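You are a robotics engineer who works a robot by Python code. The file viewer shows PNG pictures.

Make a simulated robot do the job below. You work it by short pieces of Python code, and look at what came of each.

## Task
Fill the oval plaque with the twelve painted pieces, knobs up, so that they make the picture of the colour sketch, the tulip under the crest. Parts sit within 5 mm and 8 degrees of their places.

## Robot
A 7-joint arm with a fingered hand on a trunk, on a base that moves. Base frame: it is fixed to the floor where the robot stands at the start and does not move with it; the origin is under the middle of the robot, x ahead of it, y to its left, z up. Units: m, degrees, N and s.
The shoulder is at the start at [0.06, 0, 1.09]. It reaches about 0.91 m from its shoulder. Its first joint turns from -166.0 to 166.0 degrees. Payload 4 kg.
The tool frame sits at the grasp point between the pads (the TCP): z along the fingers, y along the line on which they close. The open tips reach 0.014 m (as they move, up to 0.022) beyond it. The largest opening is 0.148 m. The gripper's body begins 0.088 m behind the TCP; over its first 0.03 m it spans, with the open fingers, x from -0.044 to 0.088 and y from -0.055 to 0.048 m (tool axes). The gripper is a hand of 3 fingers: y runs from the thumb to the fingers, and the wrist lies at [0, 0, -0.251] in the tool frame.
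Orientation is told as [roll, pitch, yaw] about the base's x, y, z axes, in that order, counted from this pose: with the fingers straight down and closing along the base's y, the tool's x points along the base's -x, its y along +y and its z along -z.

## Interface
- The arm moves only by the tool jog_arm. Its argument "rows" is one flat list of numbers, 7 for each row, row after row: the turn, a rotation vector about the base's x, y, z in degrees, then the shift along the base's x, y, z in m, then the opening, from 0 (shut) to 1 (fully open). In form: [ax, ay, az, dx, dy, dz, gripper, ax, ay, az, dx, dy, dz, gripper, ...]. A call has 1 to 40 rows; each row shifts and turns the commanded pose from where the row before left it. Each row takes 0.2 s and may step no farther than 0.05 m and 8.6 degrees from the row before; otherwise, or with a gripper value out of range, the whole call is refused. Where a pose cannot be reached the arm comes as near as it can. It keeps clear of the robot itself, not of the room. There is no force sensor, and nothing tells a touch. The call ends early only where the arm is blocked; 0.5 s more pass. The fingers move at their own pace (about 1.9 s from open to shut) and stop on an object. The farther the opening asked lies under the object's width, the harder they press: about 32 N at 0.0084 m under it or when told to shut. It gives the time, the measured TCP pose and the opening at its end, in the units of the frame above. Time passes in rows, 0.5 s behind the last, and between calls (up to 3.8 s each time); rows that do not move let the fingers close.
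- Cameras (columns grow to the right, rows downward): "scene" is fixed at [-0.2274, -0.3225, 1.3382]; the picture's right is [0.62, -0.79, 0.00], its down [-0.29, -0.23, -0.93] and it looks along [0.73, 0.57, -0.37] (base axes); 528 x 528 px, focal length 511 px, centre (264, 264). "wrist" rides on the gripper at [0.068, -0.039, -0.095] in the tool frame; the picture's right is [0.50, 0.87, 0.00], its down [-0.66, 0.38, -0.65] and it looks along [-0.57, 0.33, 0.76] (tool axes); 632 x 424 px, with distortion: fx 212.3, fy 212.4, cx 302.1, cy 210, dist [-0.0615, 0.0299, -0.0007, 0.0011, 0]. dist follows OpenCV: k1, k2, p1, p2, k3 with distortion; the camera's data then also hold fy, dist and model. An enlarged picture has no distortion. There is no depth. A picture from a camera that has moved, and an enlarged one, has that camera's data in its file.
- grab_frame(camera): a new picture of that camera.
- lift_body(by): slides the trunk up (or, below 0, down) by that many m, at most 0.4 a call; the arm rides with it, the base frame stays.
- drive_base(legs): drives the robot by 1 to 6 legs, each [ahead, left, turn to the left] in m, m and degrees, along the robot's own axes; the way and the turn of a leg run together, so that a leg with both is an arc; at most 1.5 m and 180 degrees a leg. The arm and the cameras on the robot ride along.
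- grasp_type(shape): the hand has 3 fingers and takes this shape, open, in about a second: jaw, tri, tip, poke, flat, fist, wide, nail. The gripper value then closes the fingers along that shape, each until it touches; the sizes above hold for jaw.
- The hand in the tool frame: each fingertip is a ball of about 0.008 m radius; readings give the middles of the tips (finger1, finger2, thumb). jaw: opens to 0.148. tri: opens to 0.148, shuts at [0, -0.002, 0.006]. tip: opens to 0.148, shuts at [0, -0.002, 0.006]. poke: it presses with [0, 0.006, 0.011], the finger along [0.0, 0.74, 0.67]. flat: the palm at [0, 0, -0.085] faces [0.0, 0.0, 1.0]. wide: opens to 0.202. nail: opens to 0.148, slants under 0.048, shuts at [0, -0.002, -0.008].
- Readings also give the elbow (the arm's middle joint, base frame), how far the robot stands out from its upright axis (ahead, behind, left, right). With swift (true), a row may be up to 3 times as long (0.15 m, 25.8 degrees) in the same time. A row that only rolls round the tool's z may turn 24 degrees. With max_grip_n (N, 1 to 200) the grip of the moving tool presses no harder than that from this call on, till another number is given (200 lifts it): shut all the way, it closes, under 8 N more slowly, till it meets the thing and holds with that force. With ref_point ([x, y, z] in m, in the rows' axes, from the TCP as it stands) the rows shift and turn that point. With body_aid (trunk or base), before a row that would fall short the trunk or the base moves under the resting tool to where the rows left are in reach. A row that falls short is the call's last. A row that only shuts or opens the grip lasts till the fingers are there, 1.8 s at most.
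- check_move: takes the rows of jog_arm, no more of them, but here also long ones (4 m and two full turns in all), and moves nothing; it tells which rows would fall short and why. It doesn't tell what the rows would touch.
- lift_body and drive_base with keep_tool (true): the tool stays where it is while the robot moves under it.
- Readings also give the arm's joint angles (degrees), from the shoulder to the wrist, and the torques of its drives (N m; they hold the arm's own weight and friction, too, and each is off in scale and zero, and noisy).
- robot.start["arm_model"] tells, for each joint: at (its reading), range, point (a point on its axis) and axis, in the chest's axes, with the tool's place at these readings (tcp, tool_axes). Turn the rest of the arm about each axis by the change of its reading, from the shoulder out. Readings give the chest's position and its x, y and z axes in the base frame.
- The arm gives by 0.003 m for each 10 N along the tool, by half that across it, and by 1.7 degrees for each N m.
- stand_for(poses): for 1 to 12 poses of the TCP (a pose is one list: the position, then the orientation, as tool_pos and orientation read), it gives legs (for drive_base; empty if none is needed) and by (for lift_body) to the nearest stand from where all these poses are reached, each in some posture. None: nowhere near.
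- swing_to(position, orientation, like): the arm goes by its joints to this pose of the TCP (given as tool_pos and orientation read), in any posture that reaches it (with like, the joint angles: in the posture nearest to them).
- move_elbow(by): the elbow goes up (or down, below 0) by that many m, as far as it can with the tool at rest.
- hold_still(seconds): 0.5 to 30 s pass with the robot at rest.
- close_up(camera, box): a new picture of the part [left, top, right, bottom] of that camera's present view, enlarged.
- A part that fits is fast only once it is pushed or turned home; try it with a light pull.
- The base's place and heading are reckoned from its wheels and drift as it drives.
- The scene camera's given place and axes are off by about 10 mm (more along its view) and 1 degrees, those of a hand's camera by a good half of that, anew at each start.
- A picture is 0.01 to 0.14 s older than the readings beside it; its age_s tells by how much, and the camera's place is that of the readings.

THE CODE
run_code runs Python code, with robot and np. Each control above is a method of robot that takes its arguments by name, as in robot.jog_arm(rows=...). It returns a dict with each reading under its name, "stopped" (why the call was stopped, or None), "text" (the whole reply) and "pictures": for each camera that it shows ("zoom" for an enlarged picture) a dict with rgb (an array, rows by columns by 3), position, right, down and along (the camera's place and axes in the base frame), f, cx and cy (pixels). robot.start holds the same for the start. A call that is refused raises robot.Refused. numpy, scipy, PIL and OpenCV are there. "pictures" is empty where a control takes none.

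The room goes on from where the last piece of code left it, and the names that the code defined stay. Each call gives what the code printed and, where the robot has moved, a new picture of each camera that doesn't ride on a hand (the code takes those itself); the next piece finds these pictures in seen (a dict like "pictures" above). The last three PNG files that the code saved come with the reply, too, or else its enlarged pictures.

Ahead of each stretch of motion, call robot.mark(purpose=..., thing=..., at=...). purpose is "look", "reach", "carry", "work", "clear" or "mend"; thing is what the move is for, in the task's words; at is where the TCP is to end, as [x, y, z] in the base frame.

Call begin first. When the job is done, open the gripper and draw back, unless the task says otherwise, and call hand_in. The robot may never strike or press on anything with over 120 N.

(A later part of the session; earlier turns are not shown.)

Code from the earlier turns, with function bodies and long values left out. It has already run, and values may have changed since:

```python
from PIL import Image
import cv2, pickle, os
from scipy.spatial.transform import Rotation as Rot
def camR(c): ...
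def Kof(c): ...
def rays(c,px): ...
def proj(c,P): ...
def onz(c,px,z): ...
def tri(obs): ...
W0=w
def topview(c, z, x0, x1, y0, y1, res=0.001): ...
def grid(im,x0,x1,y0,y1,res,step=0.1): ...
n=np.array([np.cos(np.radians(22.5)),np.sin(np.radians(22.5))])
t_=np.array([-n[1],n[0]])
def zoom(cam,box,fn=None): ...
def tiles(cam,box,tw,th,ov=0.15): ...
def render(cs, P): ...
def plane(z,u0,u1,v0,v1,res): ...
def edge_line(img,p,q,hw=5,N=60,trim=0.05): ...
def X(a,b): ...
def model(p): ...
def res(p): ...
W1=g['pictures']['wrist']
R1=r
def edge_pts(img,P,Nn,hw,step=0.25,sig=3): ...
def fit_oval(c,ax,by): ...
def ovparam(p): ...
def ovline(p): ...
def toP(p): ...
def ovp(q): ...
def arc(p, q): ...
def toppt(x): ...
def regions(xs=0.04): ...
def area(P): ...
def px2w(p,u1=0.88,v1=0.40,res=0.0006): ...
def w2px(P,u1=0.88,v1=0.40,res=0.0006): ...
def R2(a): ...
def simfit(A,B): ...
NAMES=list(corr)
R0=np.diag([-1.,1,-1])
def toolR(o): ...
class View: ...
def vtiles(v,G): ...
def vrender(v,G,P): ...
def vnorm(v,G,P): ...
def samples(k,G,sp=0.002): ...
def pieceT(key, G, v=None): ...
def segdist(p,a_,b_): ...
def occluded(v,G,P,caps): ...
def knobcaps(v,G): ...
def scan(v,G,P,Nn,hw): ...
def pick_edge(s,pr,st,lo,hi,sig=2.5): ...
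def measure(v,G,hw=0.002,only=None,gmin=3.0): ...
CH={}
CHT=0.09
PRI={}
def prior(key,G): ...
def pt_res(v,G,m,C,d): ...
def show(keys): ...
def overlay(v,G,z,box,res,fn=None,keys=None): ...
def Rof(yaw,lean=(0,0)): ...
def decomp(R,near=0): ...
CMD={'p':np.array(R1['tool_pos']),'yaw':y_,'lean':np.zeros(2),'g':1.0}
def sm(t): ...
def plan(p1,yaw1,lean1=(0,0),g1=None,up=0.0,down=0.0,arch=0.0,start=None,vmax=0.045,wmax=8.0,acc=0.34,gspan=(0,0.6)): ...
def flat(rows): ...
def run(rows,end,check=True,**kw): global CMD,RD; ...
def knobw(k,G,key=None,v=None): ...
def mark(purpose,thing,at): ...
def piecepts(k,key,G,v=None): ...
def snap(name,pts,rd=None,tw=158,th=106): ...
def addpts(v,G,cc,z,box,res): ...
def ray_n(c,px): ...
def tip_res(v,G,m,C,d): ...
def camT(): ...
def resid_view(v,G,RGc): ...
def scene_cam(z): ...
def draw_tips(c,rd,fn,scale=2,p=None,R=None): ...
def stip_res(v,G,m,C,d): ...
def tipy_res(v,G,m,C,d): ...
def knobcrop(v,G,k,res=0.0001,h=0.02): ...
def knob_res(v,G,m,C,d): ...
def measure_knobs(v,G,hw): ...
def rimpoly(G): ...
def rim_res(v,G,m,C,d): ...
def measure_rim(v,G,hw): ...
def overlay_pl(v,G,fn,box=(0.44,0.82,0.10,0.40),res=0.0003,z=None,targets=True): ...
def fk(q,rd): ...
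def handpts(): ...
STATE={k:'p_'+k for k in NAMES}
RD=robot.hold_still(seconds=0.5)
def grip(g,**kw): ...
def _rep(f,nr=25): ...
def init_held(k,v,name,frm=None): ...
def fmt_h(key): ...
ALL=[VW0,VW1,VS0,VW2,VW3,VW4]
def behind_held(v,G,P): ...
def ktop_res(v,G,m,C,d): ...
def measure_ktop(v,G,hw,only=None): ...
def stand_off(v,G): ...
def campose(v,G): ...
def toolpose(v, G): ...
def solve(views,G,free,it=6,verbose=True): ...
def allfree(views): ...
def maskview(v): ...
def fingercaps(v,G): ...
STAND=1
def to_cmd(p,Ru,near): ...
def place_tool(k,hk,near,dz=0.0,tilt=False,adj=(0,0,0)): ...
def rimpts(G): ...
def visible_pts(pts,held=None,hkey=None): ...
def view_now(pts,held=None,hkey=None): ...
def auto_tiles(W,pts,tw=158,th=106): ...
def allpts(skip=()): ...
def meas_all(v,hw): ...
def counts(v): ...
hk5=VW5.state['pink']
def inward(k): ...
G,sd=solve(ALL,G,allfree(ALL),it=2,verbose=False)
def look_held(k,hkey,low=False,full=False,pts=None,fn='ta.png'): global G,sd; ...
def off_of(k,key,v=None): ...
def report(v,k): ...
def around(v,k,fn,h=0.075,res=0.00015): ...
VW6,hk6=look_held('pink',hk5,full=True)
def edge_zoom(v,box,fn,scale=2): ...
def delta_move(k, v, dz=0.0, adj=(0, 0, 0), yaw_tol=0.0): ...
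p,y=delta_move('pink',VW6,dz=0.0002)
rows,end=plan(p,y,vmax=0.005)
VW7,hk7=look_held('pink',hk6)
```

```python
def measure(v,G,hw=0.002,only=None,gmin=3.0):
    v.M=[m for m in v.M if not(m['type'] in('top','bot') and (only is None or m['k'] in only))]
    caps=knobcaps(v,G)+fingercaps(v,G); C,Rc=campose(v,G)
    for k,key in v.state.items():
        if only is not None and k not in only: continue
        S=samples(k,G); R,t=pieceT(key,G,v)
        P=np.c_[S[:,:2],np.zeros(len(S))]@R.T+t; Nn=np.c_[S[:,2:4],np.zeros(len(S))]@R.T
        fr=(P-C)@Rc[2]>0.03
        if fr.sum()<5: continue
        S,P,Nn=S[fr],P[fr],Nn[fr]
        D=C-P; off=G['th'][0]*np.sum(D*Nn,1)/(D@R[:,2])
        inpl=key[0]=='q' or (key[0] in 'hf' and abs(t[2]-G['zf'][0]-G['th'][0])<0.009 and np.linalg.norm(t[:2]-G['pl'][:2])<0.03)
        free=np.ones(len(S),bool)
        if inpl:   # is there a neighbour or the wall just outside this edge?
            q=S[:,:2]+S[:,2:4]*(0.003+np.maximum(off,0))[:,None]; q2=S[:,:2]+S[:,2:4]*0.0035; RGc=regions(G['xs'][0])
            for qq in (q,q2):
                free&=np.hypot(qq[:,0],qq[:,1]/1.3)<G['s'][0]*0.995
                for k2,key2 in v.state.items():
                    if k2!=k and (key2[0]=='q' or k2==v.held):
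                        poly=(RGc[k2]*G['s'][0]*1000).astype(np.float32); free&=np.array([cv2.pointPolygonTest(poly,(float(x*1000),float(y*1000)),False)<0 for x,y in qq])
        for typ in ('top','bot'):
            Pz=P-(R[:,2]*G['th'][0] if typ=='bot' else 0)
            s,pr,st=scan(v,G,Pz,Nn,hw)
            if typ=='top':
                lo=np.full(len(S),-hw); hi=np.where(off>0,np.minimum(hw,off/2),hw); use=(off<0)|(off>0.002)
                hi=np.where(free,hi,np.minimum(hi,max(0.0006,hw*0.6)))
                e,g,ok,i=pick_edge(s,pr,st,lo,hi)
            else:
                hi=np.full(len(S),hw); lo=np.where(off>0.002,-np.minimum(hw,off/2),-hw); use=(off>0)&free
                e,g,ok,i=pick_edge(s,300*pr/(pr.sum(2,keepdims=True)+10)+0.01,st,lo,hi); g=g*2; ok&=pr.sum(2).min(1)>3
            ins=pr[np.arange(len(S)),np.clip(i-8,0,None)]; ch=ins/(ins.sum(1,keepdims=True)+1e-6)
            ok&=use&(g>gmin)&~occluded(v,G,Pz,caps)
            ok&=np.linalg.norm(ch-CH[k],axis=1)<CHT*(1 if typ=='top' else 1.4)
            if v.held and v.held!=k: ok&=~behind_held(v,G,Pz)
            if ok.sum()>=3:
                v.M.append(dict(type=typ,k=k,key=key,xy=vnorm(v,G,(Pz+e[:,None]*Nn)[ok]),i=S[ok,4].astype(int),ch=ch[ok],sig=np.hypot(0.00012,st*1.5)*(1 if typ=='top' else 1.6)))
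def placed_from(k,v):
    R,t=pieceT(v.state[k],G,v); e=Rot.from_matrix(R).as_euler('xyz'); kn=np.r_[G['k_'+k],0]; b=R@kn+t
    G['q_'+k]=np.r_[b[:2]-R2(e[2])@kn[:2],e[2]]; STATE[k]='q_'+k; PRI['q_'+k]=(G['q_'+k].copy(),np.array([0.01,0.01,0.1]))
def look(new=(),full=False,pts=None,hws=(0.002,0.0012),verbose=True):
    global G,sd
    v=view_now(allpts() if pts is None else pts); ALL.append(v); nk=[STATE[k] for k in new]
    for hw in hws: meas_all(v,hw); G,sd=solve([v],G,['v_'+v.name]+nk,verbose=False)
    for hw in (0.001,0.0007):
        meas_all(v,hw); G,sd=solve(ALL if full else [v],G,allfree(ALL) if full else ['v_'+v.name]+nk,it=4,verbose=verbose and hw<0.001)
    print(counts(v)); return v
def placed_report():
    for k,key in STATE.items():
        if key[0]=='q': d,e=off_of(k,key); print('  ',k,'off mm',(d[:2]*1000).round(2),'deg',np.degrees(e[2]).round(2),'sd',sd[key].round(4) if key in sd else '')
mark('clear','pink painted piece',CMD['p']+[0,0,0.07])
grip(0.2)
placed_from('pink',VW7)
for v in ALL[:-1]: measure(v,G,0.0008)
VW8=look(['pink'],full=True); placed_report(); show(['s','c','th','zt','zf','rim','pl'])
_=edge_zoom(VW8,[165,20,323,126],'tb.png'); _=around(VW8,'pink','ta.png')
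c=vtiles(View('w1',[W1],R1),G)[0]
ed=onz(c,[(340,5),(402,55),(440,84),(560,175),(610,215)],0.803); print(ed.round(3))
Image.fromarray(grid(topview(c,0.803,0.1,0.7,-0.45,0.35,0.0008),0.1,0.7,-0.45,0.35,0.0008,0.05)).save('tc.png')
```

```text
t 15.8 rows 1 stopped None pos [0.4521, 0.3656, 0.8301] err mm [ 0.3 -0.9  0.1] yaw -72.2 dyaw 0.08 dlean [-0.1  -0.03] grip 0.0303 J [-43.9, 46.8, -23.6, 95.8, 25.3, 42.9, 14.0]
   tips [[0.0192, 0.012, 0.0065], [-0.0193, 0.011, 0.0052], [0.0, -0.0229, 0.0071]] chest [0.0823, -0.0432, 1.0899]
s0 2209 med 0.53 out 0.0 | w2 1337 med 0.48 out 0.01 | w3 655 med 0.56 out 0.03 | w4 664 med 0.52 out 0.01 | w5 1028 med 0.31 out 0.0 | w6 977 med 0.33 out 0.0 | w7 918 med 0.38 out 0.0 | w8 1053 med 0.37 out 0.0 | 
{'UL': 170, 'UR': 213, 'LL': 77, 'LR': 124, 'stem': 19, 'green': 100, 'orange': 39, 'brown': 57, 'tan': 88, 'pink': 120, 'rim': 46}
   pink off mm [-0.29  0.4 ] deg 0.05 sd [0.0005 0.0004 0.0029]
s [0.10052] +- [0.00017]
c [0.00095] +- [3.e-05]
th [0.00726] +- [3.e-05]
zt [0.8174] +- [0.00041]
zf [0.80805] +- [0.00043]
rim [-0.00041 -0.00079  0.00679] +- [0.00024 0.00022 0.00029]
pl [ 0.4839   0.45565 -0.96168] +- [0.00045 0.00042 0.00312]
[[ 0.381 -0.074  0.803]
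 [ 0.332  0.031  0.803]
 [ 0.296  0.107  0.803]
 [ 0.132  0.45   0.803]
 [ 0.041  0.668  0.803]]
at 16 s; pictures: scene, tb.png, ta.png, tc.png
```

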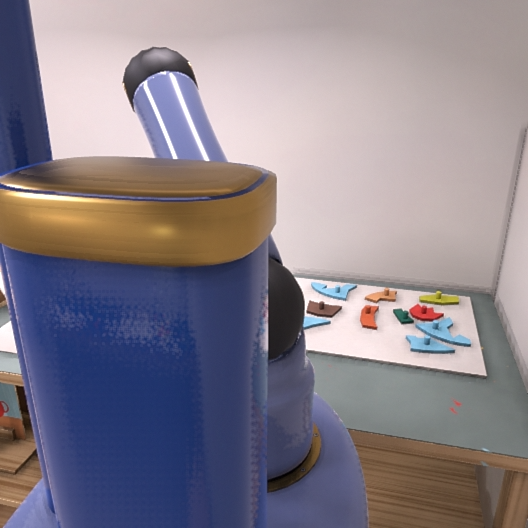

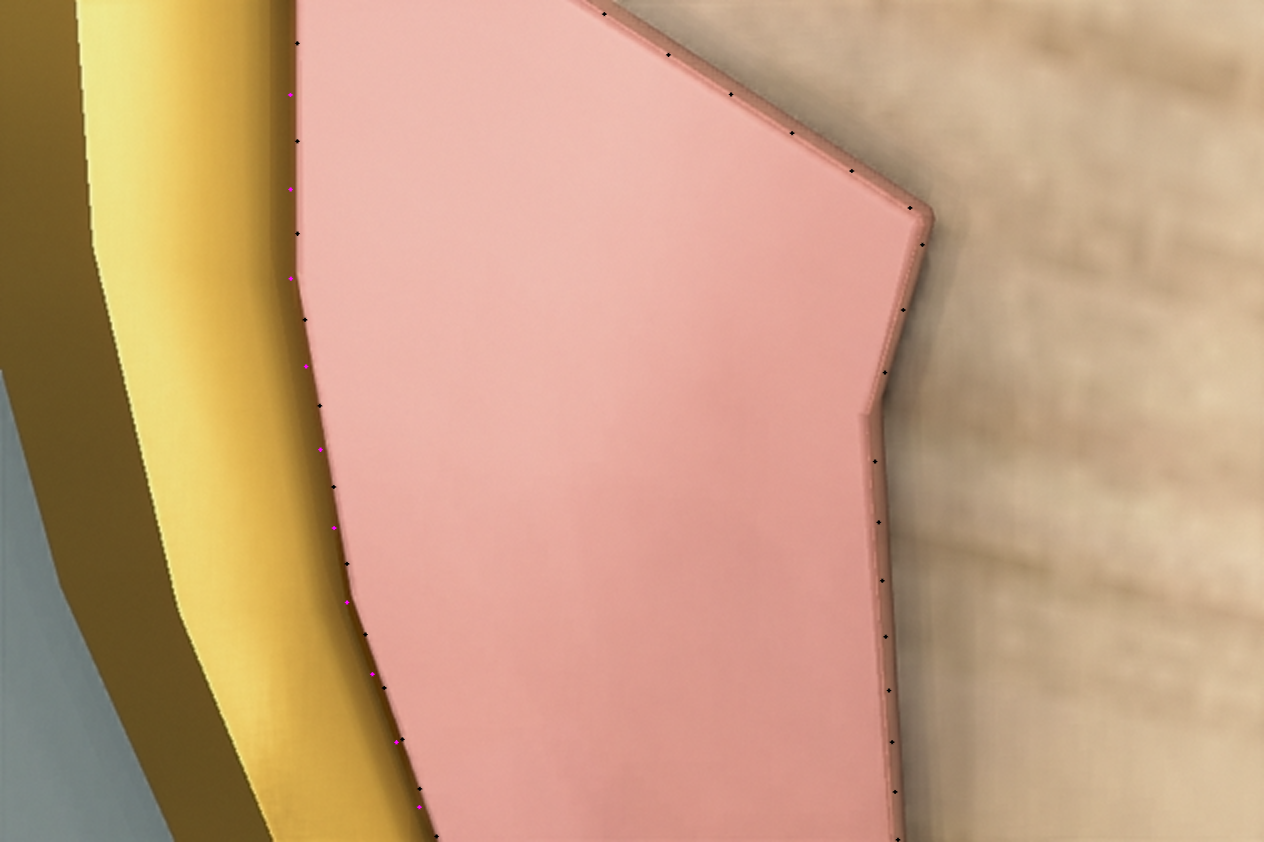

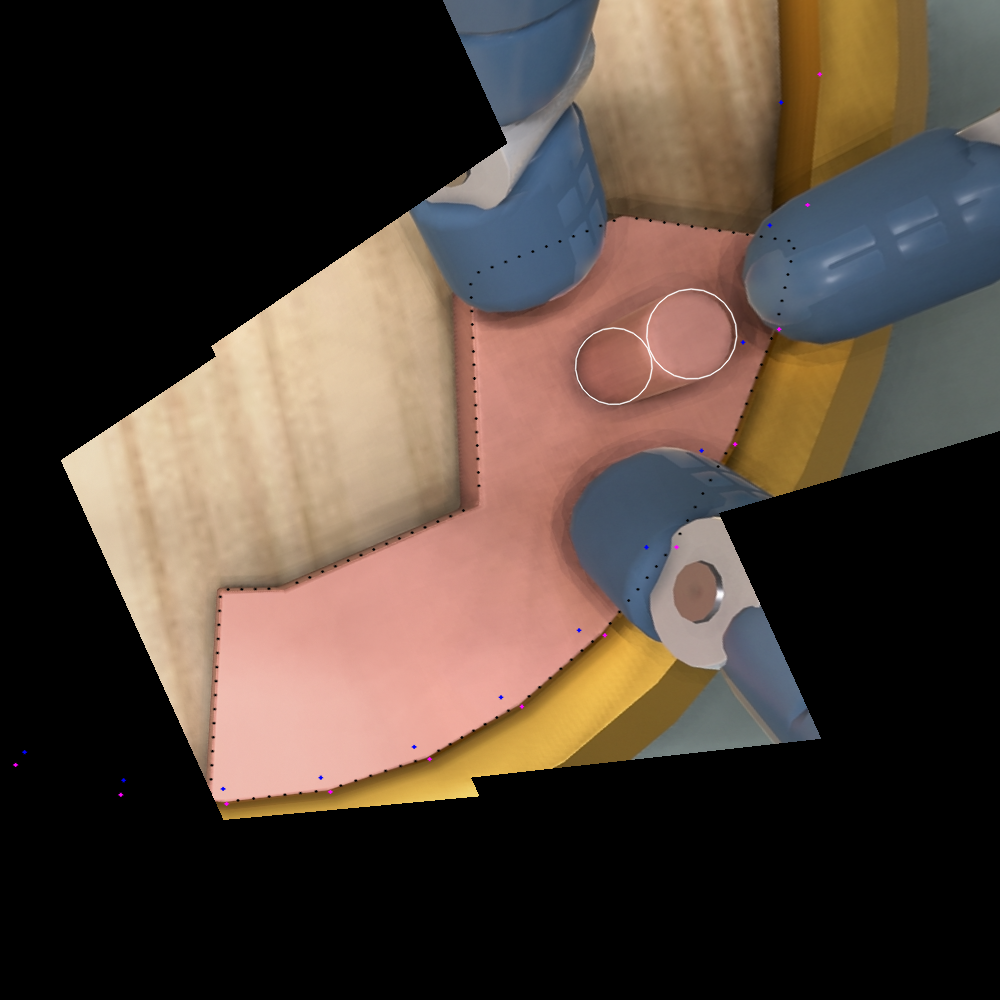

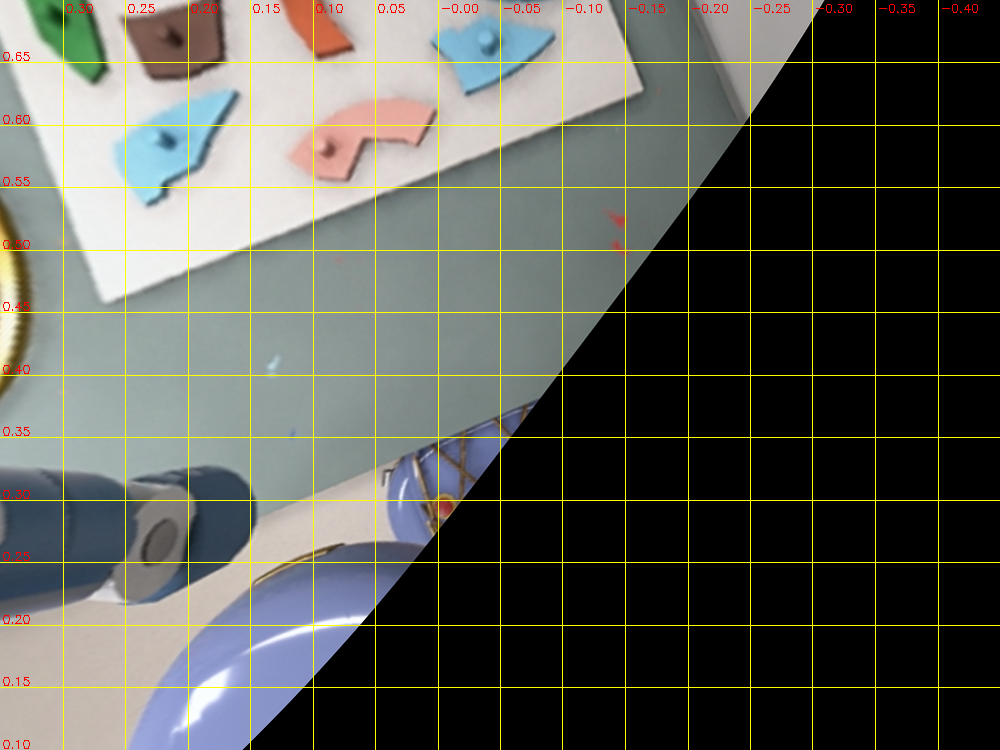

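```python
KOFF=np.array([0.001,0.0])
def shoulder(rd=None):
    rd=rd or RD; return np.array(rd['chest position'])+0.06*np.array(rd['chest axes'][0])
def lean_for(p,S,L=0.651):
    d=(p-S)[:2]; d=d/np.linalg.norm(d)
    for th_ in np.arange(0,30,0.1):
        w_=p+0.251*np.r_[-d*np.sin(np.radians(th_)),np.cos(np.radians(th_))]
        if np.linalg.norm(w_-S)<=L: break
    return th_*np.array([d[1],-d[0]])
def grasp_pose(k,yaw,lean=(0,0),h=0.0084):
    # world pose: the middle of the three tips on the knob's axis, h over the piece for the lowest tip
    Ru=Rof(yaw,lean)@R0; tips=np.array([[0.0119,0.0069,0],[-0.0119,0.0069,0],[0,-0.0137,0]])@Ru.T
    c=knobw(k,G,STATE[k])+[0,0,h-tips[:,2].min()]
    return c-Ru@np.r_[KOFF,-0.0058],Ru
ax=np.array(RD['chest axes']); leg=[0.015,-0.10,0.0]; dB=leg[0]*ax[0]+leg[1]*ax[1]; SB=shoulder()+dB
for k in ('tan','yellow'):
    p=knobw(k,G)+[0,0,0.015]; print(k,np.linalg.norm((p-SB)[:2]).round(4),lean_for(p,SB).round(2))
ln=lean_for(knobw('tan',G)+[0,0,0.05],SB); pg,Ru=grasp_pose('tan',-72,ln); print(pg,ln)
rows,end=plan(pg+[0,0,0.04]-dB,-72,ln,up=0.03,arch=0.02)
print(robot.check_move(rows=flat(rows))['text'])
pw=pg+0.0; print(robot.stand_for(poses=[[0.80,-0.06,0.84,0,0,0]])['text'], robot.stand_for(poses=[[0.55,0.56,0.84,0,0,0]])['text'])
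c=vtiles(View('w0',[W0],robot.start,stand=0),G)[0]
print('wall foot',[(p[:2]@n,p[:2]@t_) for p in onz(c,[(265,63),(263,30),(263,2)],0.0)])
```

```text
tan 0.6604 [ 0.74 -2.07]
yellow 0.6885 [ 1.48 -8.47]
[0.81288588 0.11795723 0.8321433 ] [ 0.77156493 -2.16672277]
every row is in reach
fingertips at the last pose, as now bent (base frame): [[0.763, 0.225, 0.867], [0.775, 0.188, 0.868], [0.737, 0.195, 0.866]]
legs: [[0.0, -0.075, 0.0], [0.0, 0.0, -15.0]]
by: 0.0 legs: [[0.0, 0.3, 0.0]]
by: 0.0
wall foot [(np.float64(0.34998048227735173), np.float64(-0.44823950212143404)), (np.float64(0.22889293940623412), np.float64(-0.45803493223072483)), (np.float64(0.14079988322122527), np.float64(-0.4578123594575885))]
at 16 s; pictures: scene
```

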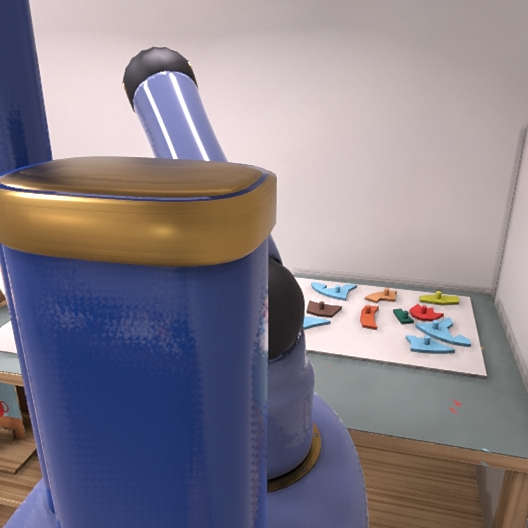

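```python
leg=[0.015,-0.09,0.0]; dB=leg[0]*ax[0]+leg[1]*ax[1]; SB=shoulder()+dB
ln=lean_for(knobw('tan',G)+[0,0,0.05],SB); pg,Ru=grasp_pose('tan',-72,ln); print(pg,ln)
mark('reach','tan painted piece',pg)
rows,end=plan(pg+[0,0,0.04]-dB,-72,ln,up=0.03,arch=0.02); run(rows,end)
def drive(leg):
    global RD,CMD,STAND
    c0=np.array(RD['chest position']); A0=np.array(RD['chest axes']).T
    RD=robot.drive_base(legs=[[float(x) for x in leg]]); print(RD['stopped'],RD['text'])
    c1=np.array(RD['chest position']); A1=np.array(RD['chest axes']).T; dy=np.degrees(np.arctan2(A1[1,0],A1[0,0])-np.arctan2(A0[1,0],A0[0,0]))
    Rz=Rot.from_euler('z',dy,degrees=True); dc=c1-c0; dc[2]=0
    CMD=dict(CMD,p=Rz.apply(CMD['p']-c0)+c0+dc,yaw=CMD['yaw']+dy,lean=Rz.apply([*CMD['lean'],0])[:2])
    prev=G.get('b%d'%STAND,np.zeros(3)) if STAND!=1 else np.zeros(3)
    STAND+=1; G['b%d'%STAND]=prev.copy(); PRI['b%d'%STAND]=(prev.copy(),np.array([0.004,0.004,0.01])); print(CMD)
drive(leg)
Image.fromarray(robot.grab_frame(camera='wrist')['pictures']['wrist']['rgb']).save('w1.png')
```

```text
[0.81286558 0.11795405 0.83218984] [ 0.80303826 -2.36751548]
t 19.4 rows 12 stopped None pos [0.7633, 0.1923, 0.8727] err mm [ 0.5 -2.   0.5] yaw -72.2 dyaw -0.2 dlean [0.06 0.33] grip 0.0309 J [-1.8, 71.3, -24.0, 35.0, 23.7, 74.4, -6.2]
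   tips [[0.0204, 0.0121, 0.0062], [-0.0203, 0.0109, 0.0057], [0.0, -0.0229, 0.0071]] chest [0.0824, -0.0433, 1.0894]
None t: 20.9
tool_pos: [0.8128, 0.1158, 0.8737]
orientation: [2.2, 0.1, -72.1]
grip_width: 0.0309
shape: jaw
fingertips: [[0.0204, 0.0121, 0.0062], [-0.0203, 0.0109, 0.0057], [0.0, -0.0229, 0.0071]]
joint angles: [-1.7, 71.4, -24.0, 34.7, 23.7, 74.5, -6.2]
joint torques: [0.06, -23.36, -1.79, -6.21, 0.05, -0.1, 0.05]
elbow: [0.4943, 0.031, 1.1681]
trunk travel left (down, up): [-0.525, 0.065]
robot x, y, heading: [0.1338, -0.1207, 23.9]
stands out: [0.764, 0.336, 0.338, 0.316]
chest position: [0.1332, -0.1202, 1.091]
chest axes: [[0.9144, 0.4047, -0.0001], [-0.4047, 0.9144, -0.0001], [0.0, 0.0002, 1.0]]
{'p': array([0.81326982, 0.11842712, 0.87217334]), 'yaw': np.float64(-71.91041945916275), 'lean': array([ 0.80673883, -2.36625706]), 'g': 0.2}
at 21 s; pictures: scene, w1.png
```

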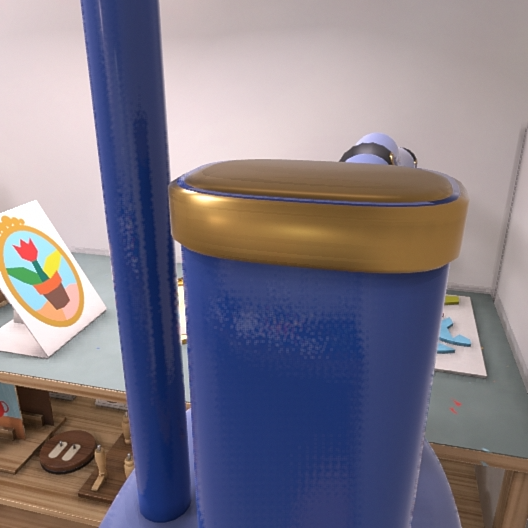

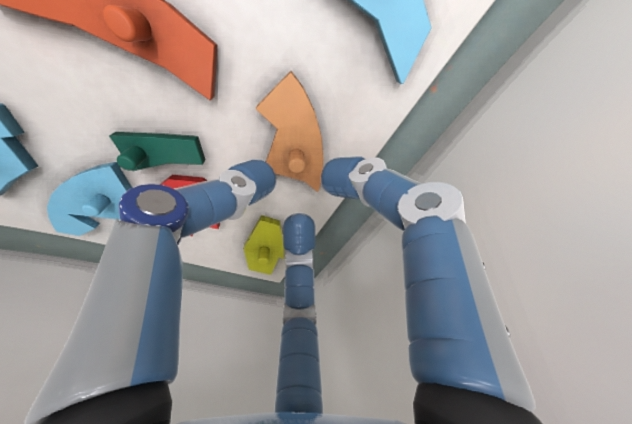

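```python
def look_stand(pts=None):
    global G,sd
    v=view_now(allpts() if pts is None else pts); ALL.append(v); bk='b%d'%STAND
    for hw in (0.005,0.003,0.0015): meas_all(v,hw); G,sd=solve([v],G,['v_'+v.name,bk],verbose=False,it=8)
    for hw in (0.001,0.0007): meas_all(v,hw); G,sd=solve([v],G,['v_'+v.name,bk],verbose=hw<0.001)
    print(counts(v),bk,G[bk].round(4)); tool_err(v); return v
def tool_err(v):
    Rt,pt=toolpose(v,G); p,y,l=to_cmd(pt,Rt@R0,v.cmd['yaw']); v.err=(p-v.cmd['p'],y-v.cmd['yaw'],l-v.cmd['lean'])
    print('tool-cmd mm',(v.err[0]*1000).round(2),'yaw',round(v.err[1],2),'lean',v.err[2].round(2),'view corr',(G['v_'+v.name]*1000).round(1))
V9=look_stand()
G,sd=solve(ALL,G,allfree(ALL),it=3); tool_err(V9); show(['he','zt','b2'])
_=overlay(V9,G,G['zt'][0],(0.62,0.88,-0.36,-0.06),0.00025,'ta.png')
```

```text
w9 597 med 0.59 out 0.01 | 
{'UL': 45, 'UR': 125, 'LR': 66, 'red': 14, 'stem': 95, 'yellow': 88, 'orange': 75, 'tan': 89} b2 [-0.0014  0.002  -0.0007]
tool-cmd mm [ 0.37 -0.63  0.49] yaw -0.24 lean [-0.24  0.28] view corr [ 1.6  1.6  1.   0.   0.3 -0.3]
w2 1337 med 0.47 out 0.01 | w3 655 med 0.55 out 0.03 | w4 664 med 0.51 out 0.01 | w5 1028 med 0.32 out 0.0 | w6 977 med 0.34 out 0.0 | w7 918 med 0.38 out 0.0 | w8 1053 med 0.38 out 0.0 | w9 597 med 0.55 out 0.01 | 
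tool-cmd mm [ 0.36 -0.61  0.4 ] yaw -0.24 lean [-0.23  0.29] view corr [ 1.2  1.5  1.   0.   0.2 -0.3]
he [-0.00215  0.01145 -0.01307  0.00353  0.0024   0.0049 ] +- [0.00058 0.0012  0.00125 0.00028 0.0003  0.00044]
zt [0.81731] +- [0.0004]
b2 [-0.00117  0.0018  -0.00071] +- [0.00082 0.00156 0.00183]
at 21 s; pictures: ta.png
```

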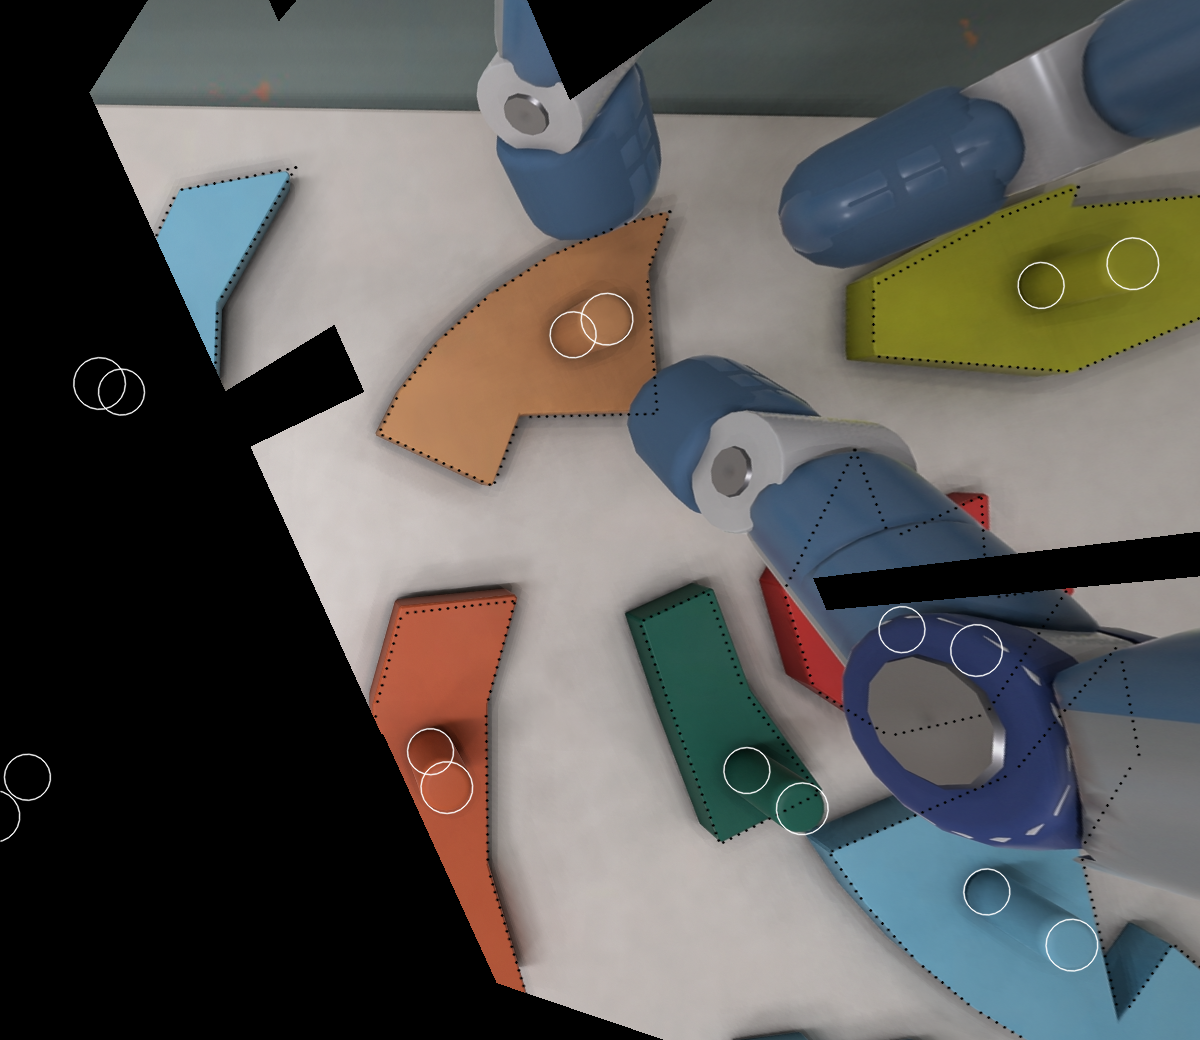

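```python
def grasp_cmd(k,yaw,lean=(0,0),h=0.0084):
    pg,Ru=grasp_pose(k,yaw,lean,h); return to_cmd(pg,Ru,yaw)
def close_rows(): return np.array([[0,0,0,0,0,0,CMD['g']],[0,0,0,0,0,0,0.0]])
def after_grasp(k,fn='ta.png',tilt_sd=0.01):
    global G,sd
    pk=STATE[k]; W=robot.grab_frame(camera='wrist')['pictures']['wrist']; tv=View('tmp',[W],RD,stand=STAND)
    hk=init_held(k,tv,'tmp',pk); x=G[hk]; pre=x.copy(); x[0],x[1]=KOFF+ (x[3]+0.0058)*np.array([np.tan(x[5]),-np.tan(x[4])])
    kp=knobw(k,G,pk); near=[kk for kk in STATE if kk!=k and np.linalg.norm(knobw(kk,G,STATE[kk])-kp)<0.30]
    v=view_now(np.vstack([piecepts(kk,STATE[kk],G) for kk in near]+[rimpts(G)]),k,hk); key=v.state[k]; ALL.append(v)
    PRI[key]=(G[key].copy(),np.array([0.001,0.001,0.1,0.0005,tilt_sd,tilt_sd]))
    for hw in (0.004,0.002,0.001,0.0007):
        meas_all(v,hw); G,sd=solve([v],G,['v_'+v.name,key],verbose=hw<0.001)
        if hw==0.002:   # the piece still lies on the sheet: its height and tilt are known
            k2=init_held(k,v,'tmp',pk); PRI[key][0][3:]=G[k2][3:]; PRI[key][1][3]=0.0003
    k2=init_held(k,v,'tmp',pk); print('before closing',fmt_h(k2)); print(counts(v)); print(fmt_h(key),'sd',sd[key].round(4)); tool_err(v)
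    if fn:
        u,w_=kp[:2]@n,kp[:2]@t_; overlay(v,G,G['zt'][0],(u-0.08,u+0.08,w_-0.08,w_+0.08),0.00018,fn)
    return v,key
p,y,l=grasp_cmd('tan',-72,CMD['lean']); p=p-V9.err[0]*[1,1,0]
rows,end=plan(p,CMD['yaw'],CMD['lean'],vmax=0.02); run(np.vstack([rows,close_rows()]),dict(end,g=0.0))
V10,hk=after_grasp('tan')
```

```text
t 24.5 rows 7 stopped None pos [0.8132, 0.1147, 0.8331] err mm [-0.5 -2.6  1. ] yaw -72.1 dyaw -0.19 dlean [-0.04  0.3 ] grip 0.011 J [-1.6, 74.2, -23.2, 36.2, 23.8, 70.2, -6.7]
   tips [[0.0098, 0.006, 0.0045], [-0.0074, 0.0044, 0.0048], [0.0001, -0.0121, 0.0047]] chest [0.1331, -0.12, 1.091]
w10 506 med 0.61 out 0.02 | 
before closing h_tan_tmp knob xyz mm [ 1.000e-02  2.700e-01 -1.538e+01] yaw -94.65 tilt [ 0.08 -2.1 ]
{'UL': 54, 'UR': 129, 'red': 8, 'stem': 95, 'yellow': 107, 'orange': 43, 'tan': 70}
h_tan_w10 knob xyz mm [  0.68  -0.42 -15.06] yaw -95.09 tilt [ 0.02 -1.6 ] sd [0.0002 0.0001 0.0044 0.0002 0.0084 0.0071]
tool-cmd mm [ 0.11 -1.7   0.56] yaw -0.37 lean [-0.26  0.34] view corr [ 1.4  2.  -0.  -1.9 -0.2  0.9]
at 24 s; pictures: scene, ta.png
```

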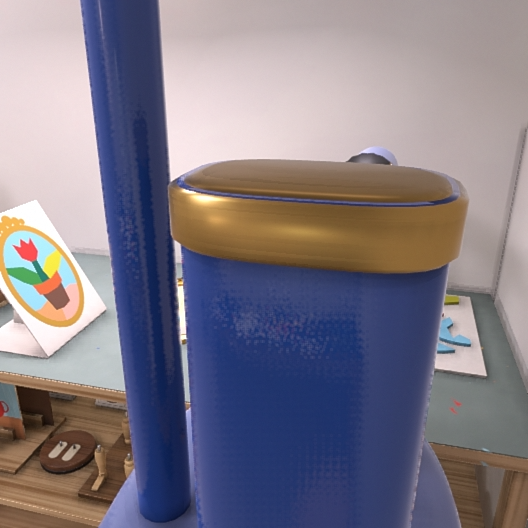

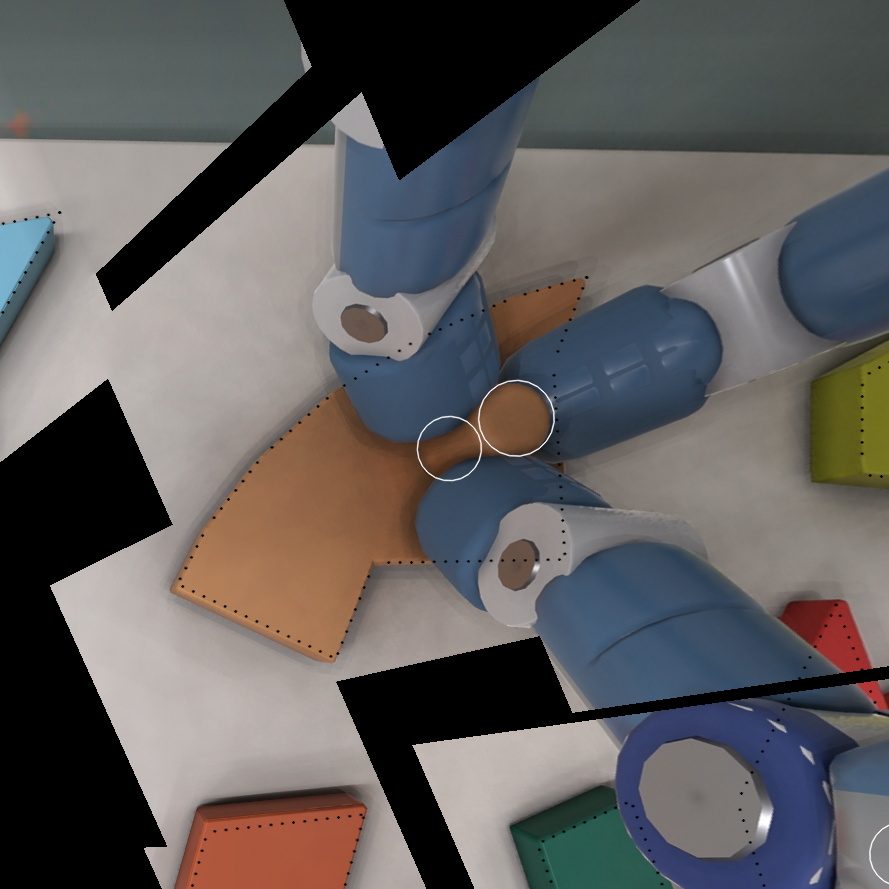

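```python
CT=0.00075
def outline(k):
    # mitred inward offset of the region, sharp tips clipped
    Q=regions(G['xs'][0])[k]*G['s'][0]; E=np.roll(Q,-1,0)-Q; No=np.c_[E[:,1],-E[:,0]]/np.linalg.norm(E,axis=1)[:,None]; Np=np.roll(No,1,0)
    return Q-CT*(No+Np)/(1+np.sum(No*Np,1))[:,None]
def sdist(P,Q):
    A_=Q[None]; E=(np.roll(Q,-1,0)-Q)[None]; D=P[:,None]-A_; tt=np.clip(np.sum(D*E,2)/np.sum(E*E,2),0,1); d=np.linalg.norm(D-tt[...,None]*E,axis=2).min(1)
    y0=A_[...,1]; y1=y0+E[...,1]; cr=((y0>P[:,None,1])!=(y1>P[:,None,1]))&(P[:,None,0]<A_[...,0]+(P[:,None,1]-y0)/(E[...,1]+1e-15)*E[...,0])
    return np.where(cr.sum(1)%2==1,-d,d)
def posed(k,adj): kn=G['k_'+k]; return (outline(k)-kn)@R2(adj[2]).T+kn+np.array(adj[:2])
def neighbours(k):
    out={}
    for k2,key in STATE.items():
        if k2!=k and key[0]=='q': d,e=off_of(k2,key); out[k2]=posed(k2,(d[0],d[1],e[2]))
    return out
def gaps(k,adj,nb=None):
    nb=neighbours(k) if nb is None else nb; P=posed(k,adj); g={'rim':(-sdist(P,rimpoly(G))).min()}
    for k2,Q in nb.items(): g[k2]=min(sdist(P,Q).min(),sdist(Q,P).min())
    return {a:b for a,b in g.items() if b<0.006}
def fg(g): return {a:round(float(b*1000),2) for a,b in g.items()}
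from scipy.optimize import minimize
def best_adj(k,want=0.0016):
    nb=neighbours(k)
    def cost(x):
        g=np.array(list(gaps(k,(x[0]/1000,x[1]/1000,x[2]/50),nb).values())+[1.0])*1000
        return np.sum(np.maximum(want*1000-g,0)**3)+0.03*(x@x)
    x=minimize(cost,np.r_[inward(k)*0.3,0.01],method='Nelder-Mead',options=dict(initial_simplex=np.vstack([np.zeros(3),0.4*np.eye(3)]),xatol=0.01,fatol=1e-4)).x
    return np.array([x[0]/1000,x[1]/1000,x[2]/50])
def carry(k,hk,near,dz=0.011,tilt=False,arch=0.025):
    adj=best_adj(k); print('adj mm',(adj[:2]*1000).round(2),'deg',np.degrees(adj[2]).round(2),'gaps',fg(gaps(k,adj)),'nominal',fg(gaps(k,(0,0,0))))
    p,y,l=place_tool(k,hk,near,dz=dz,tilt=tilt,adj=adj); print('target',p.round(4),round(y,2),l.round(2))
    mark('carry',THING[k],p-[0,0,dz])
    rows,end=plan(p,y,l,up=0.028,down=0.02,arch=arch); run(rows,end); return adj
THING={'pink':'pink painted piece','tan':'tan painted piece','yellow':'yellow leaf piece','green':'green leaf piece','red':'red tulip piece','stem':'dark green stem piece','orange':'orange pot rim piece','brown':'brown pot piece','UL':'upper left blue piece','UR':'upper right blue piece','LL':'lower left blue piece','LR':'lower right blue piece'}
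adj=carry('tan',hk,40,tilt=True)
V11,hk=look_held('tan',hk,full=True)
d,e=off_of('tan',hk,V11); print('gaps now',fg(gaps('tan',(d[0],d[1],e[2])))); placed_report(); show(['pl','zf','rim','b2'])
Image.fromarray(V11.W['rgb']).save('w1.png')
```

```text
adj mm [0.2  1.83] deg -0.59 gaps {'rim': 1.38, 'pink': 1.4} nominal {'rim': 0.03, 'pink': 1.07}
target [0.3881 0.4496 0.8413] 39.45 [1.31 0.92]
t 29.0 rows 20 stopped None pos [0.3873, 0.4464, 0.842] err mm [-0.8 -3.2  0.7] yaw 39.4 dyaw -0.05 dlean [ 0.06 -0.06] grip 0.0098 J [-44.6, 53.7, 1.4, 73.4, 0.1, 52.0, -60.1]
   tips [[0.0111, 0.0066, 0.0057], [-0.0075, 0.0052, 0.0062], [0.0001, -0.0131, 0.0047]] chest [0.1321, -0.1198, 1.0887]
w4 664 med 0.5 out 0.01 | w5 1028 med 0.32 out 0.0 | w6 977 med 0.34 out 0.0 | w7 918 med 0.38 out 0.0 | w8 1053 med 0.37 out 0.0 | w9 597 med 0.56 out 0.01 | w10 506 med 0.55 out 0.01 | w11 244 med 0.36 out 0.0 | 
{'tan': 68, 'pink': 87, 'rim': 89}
h_tan_w11 knob xyz mm [ -0.35  -1.03 -14.4 ] yaw -93.61 tilt [ 0.16 -0.86] sd [0.0003 0.0002 0.0045 0.0004 0.0128 0.0095]
tool-cmd mm [-0.12 -3.69  1.44] yaw -0.16 lean [ 0.04 -0.13] view corr [ 0.4 -0.1 -0.2 -0.5  0.4 -0.5]
piece off its place (puzzle axes) mm [ 5.32 -0.77 13.6 ] deg [0.3  0.69 0.58]
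gaps now {'rim': 0.95, 'pink': -0.94}
   pink off mm [-0.62  0.31] deg 0.21 sd [0.0004 0.0003 0.0024]
pl [ 0.48374  0.45602 -0.96016] +- [0.00038 0.00032 0.00265]
zf [0.80744] +- [0.00035]
rim [-0.00056 -0.00079  0.00674] +- [0.0002  0.00021 0.00027]
b2 [-0.00068  0.00167 -0.00187] +- [0.00048 0.00078 0.00119]
at 29 s; pictures: scene, ta.png, w1.png
```

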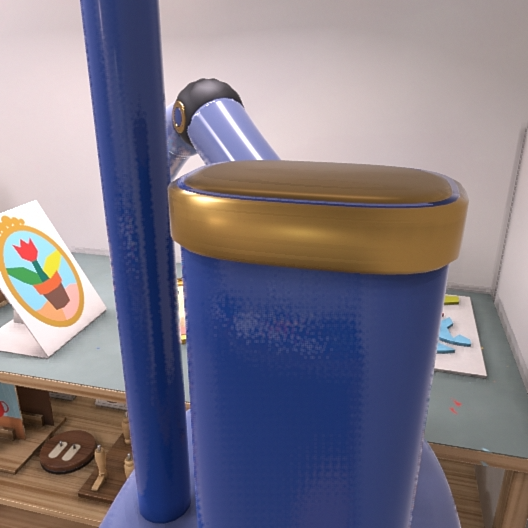

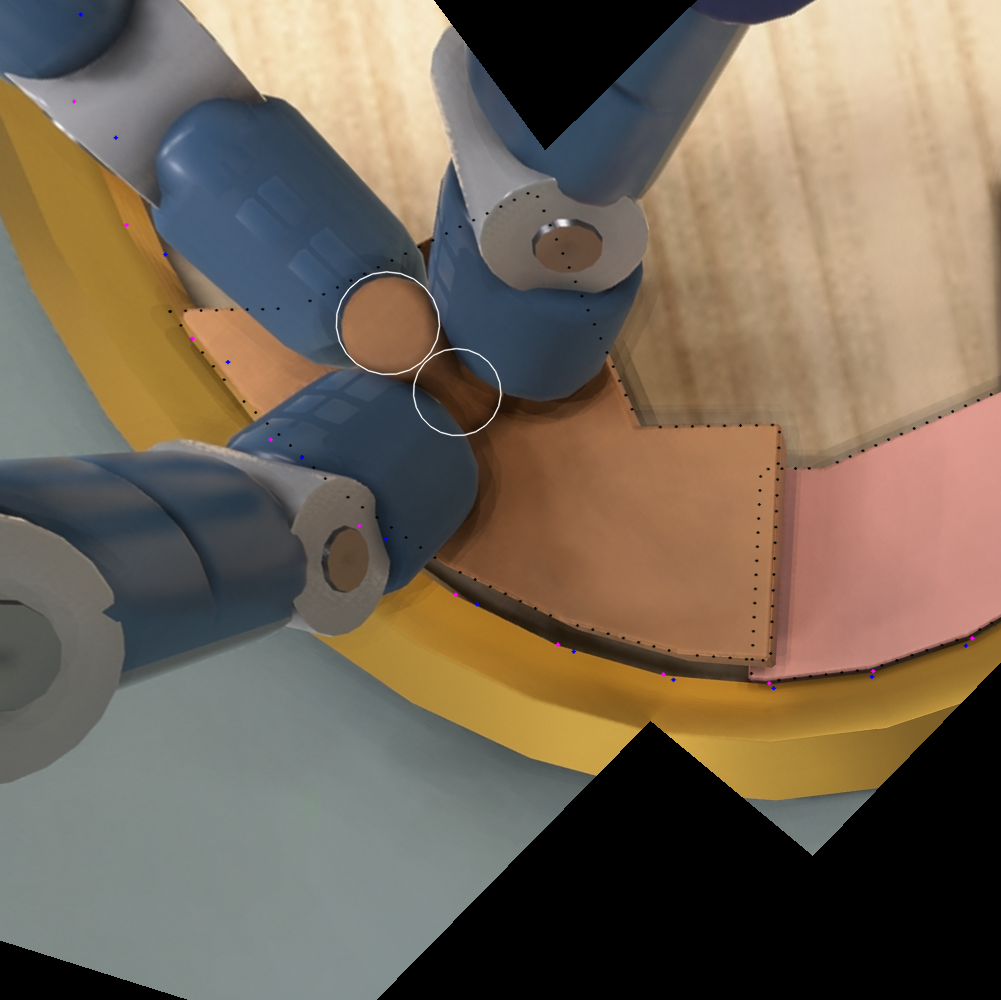

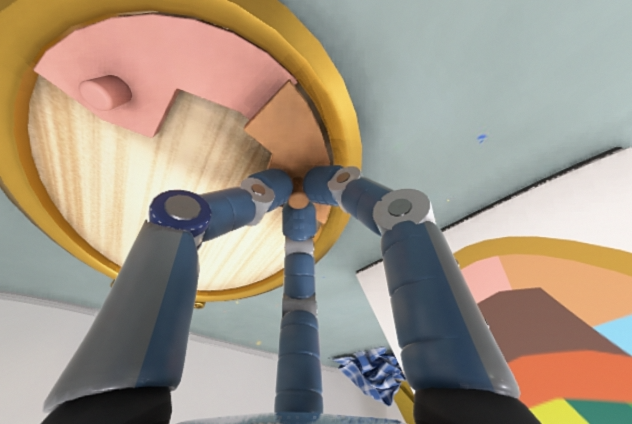

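```python
RGc=regions(G['xs'][0]); acc={}
for v in ALL:
    M0=v.M
    for m in M0:
        if m['type'] in('top','bot'):
            v.M=[m]; r_=resid_view(v,G,RGc)*m['sig']*1000
            for i,x in zip(m['i'],r_): acc.setdefault((m['k'],i),[]).append((x,1/m['sig']**2))
    v.M=M0
for k in NAMES:
    Q=RGc[k]; s_=''
    for i in range(len(Q)):
        if (k,i) in acc:
            a_=np.array(acc[(k,i)]); mid=(Q[i]+Q[(i+1)%len(Q)])/2; on=abs(np.hypot(mid[0],mid[1]/1.3)-1)<0.01
            s_+=' %s%+.2f(%d)'%('R' if on else '',np.median(a_[:,0]),len(a_))
    print(k,s_)
_=edge_zoom(V11,[200,10,358,116],'tb.png'); _=edge_zoom(V11,[10,10,168,116],'tc.png')
```

```text
UL  -0.00(218) -0.19(235) -0.12(129) -0.26(109) -0.13(108) -0.02(56) +0.01(38) +0.28(24) R-0.69(7) R-0.49(17) R-0.32(39) R-0.20(41) R+0.02(76) R+0.07(70) R+0.06(79) R-0.17(63)
UR  +0.03(62) -0.19(101) +0.06(84) -0.30(119) -0.01(94) -0.25(56) -0.24(114) -0.21(300) R-0.15(118) R-0.07(129) R-0.08(116) R-0.08(106) R-0.17(85) R-0.22(93) R-0.26(103) R-0.37(22)
LL  -0.24(24) -0.17(170) -0.19(101) -0.09(42) -0.11(191) -0.27(125) -0.14(225) R-0.26(46) R-0.25(54) R-0.20(53) R-0.21(33) R-0.32(27)
LR  -0.19(72) -0.08(75) -0.29(40) +0.03(15) -0.20(86) -0.11(160) +0.11(116) R-0.11(13) R-0.32(99) R-0.16(90) R-0.18(90) R-0.16(90)
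red  +0.17(76) +0.10(95) -0.29(76) +0.25(86) +0.88(37) +0.13(27) -0.17(1) +0.09(23) -0.34(1)
stem  -0.08(276) -0.04(154) -0.10(2) -0.12(71)
green  +0.14(304) +0.48(110) +0.29(60) +0.39(4) +0.70(49) +0.80(72) +0.13(342) R-1.10(11)
yellow  -0.01(183) +0.23(160) -0.19(58) +0.46(79) -0.26(1) +0.23(16) R-0.12(46)
orange  -0.19(28) +0.63(33) +0.69(79) +0.87(66) -0.08(246) +0.16(144) +0.00(99) +0.12(177)
brown  +0.21(286) +0.09(139) +0.17(139) +0.69(172) +0.42(30) +0.38(118) +0.29(56)
tan  +0.23(286) -0.14(128) -0.43(88) +0.47(70) +0.38(64) R+0.05(48) R+0.09(39) R+0.24(52) R+0.01(109) R-0.05(118) R-0.07(83)
pink  -0.00(93) +0.07(77) -0.13(317) -0.20(182) -0.18(45) +0.06(165) R-0.05(54) R-0.02(59) R-0.01(70) R-0.01(70) R-0.06(42) R-0.15(32) R-0.02(46) R-0.10(30)
at 29 s; pictures: tb.png, tc.png
```

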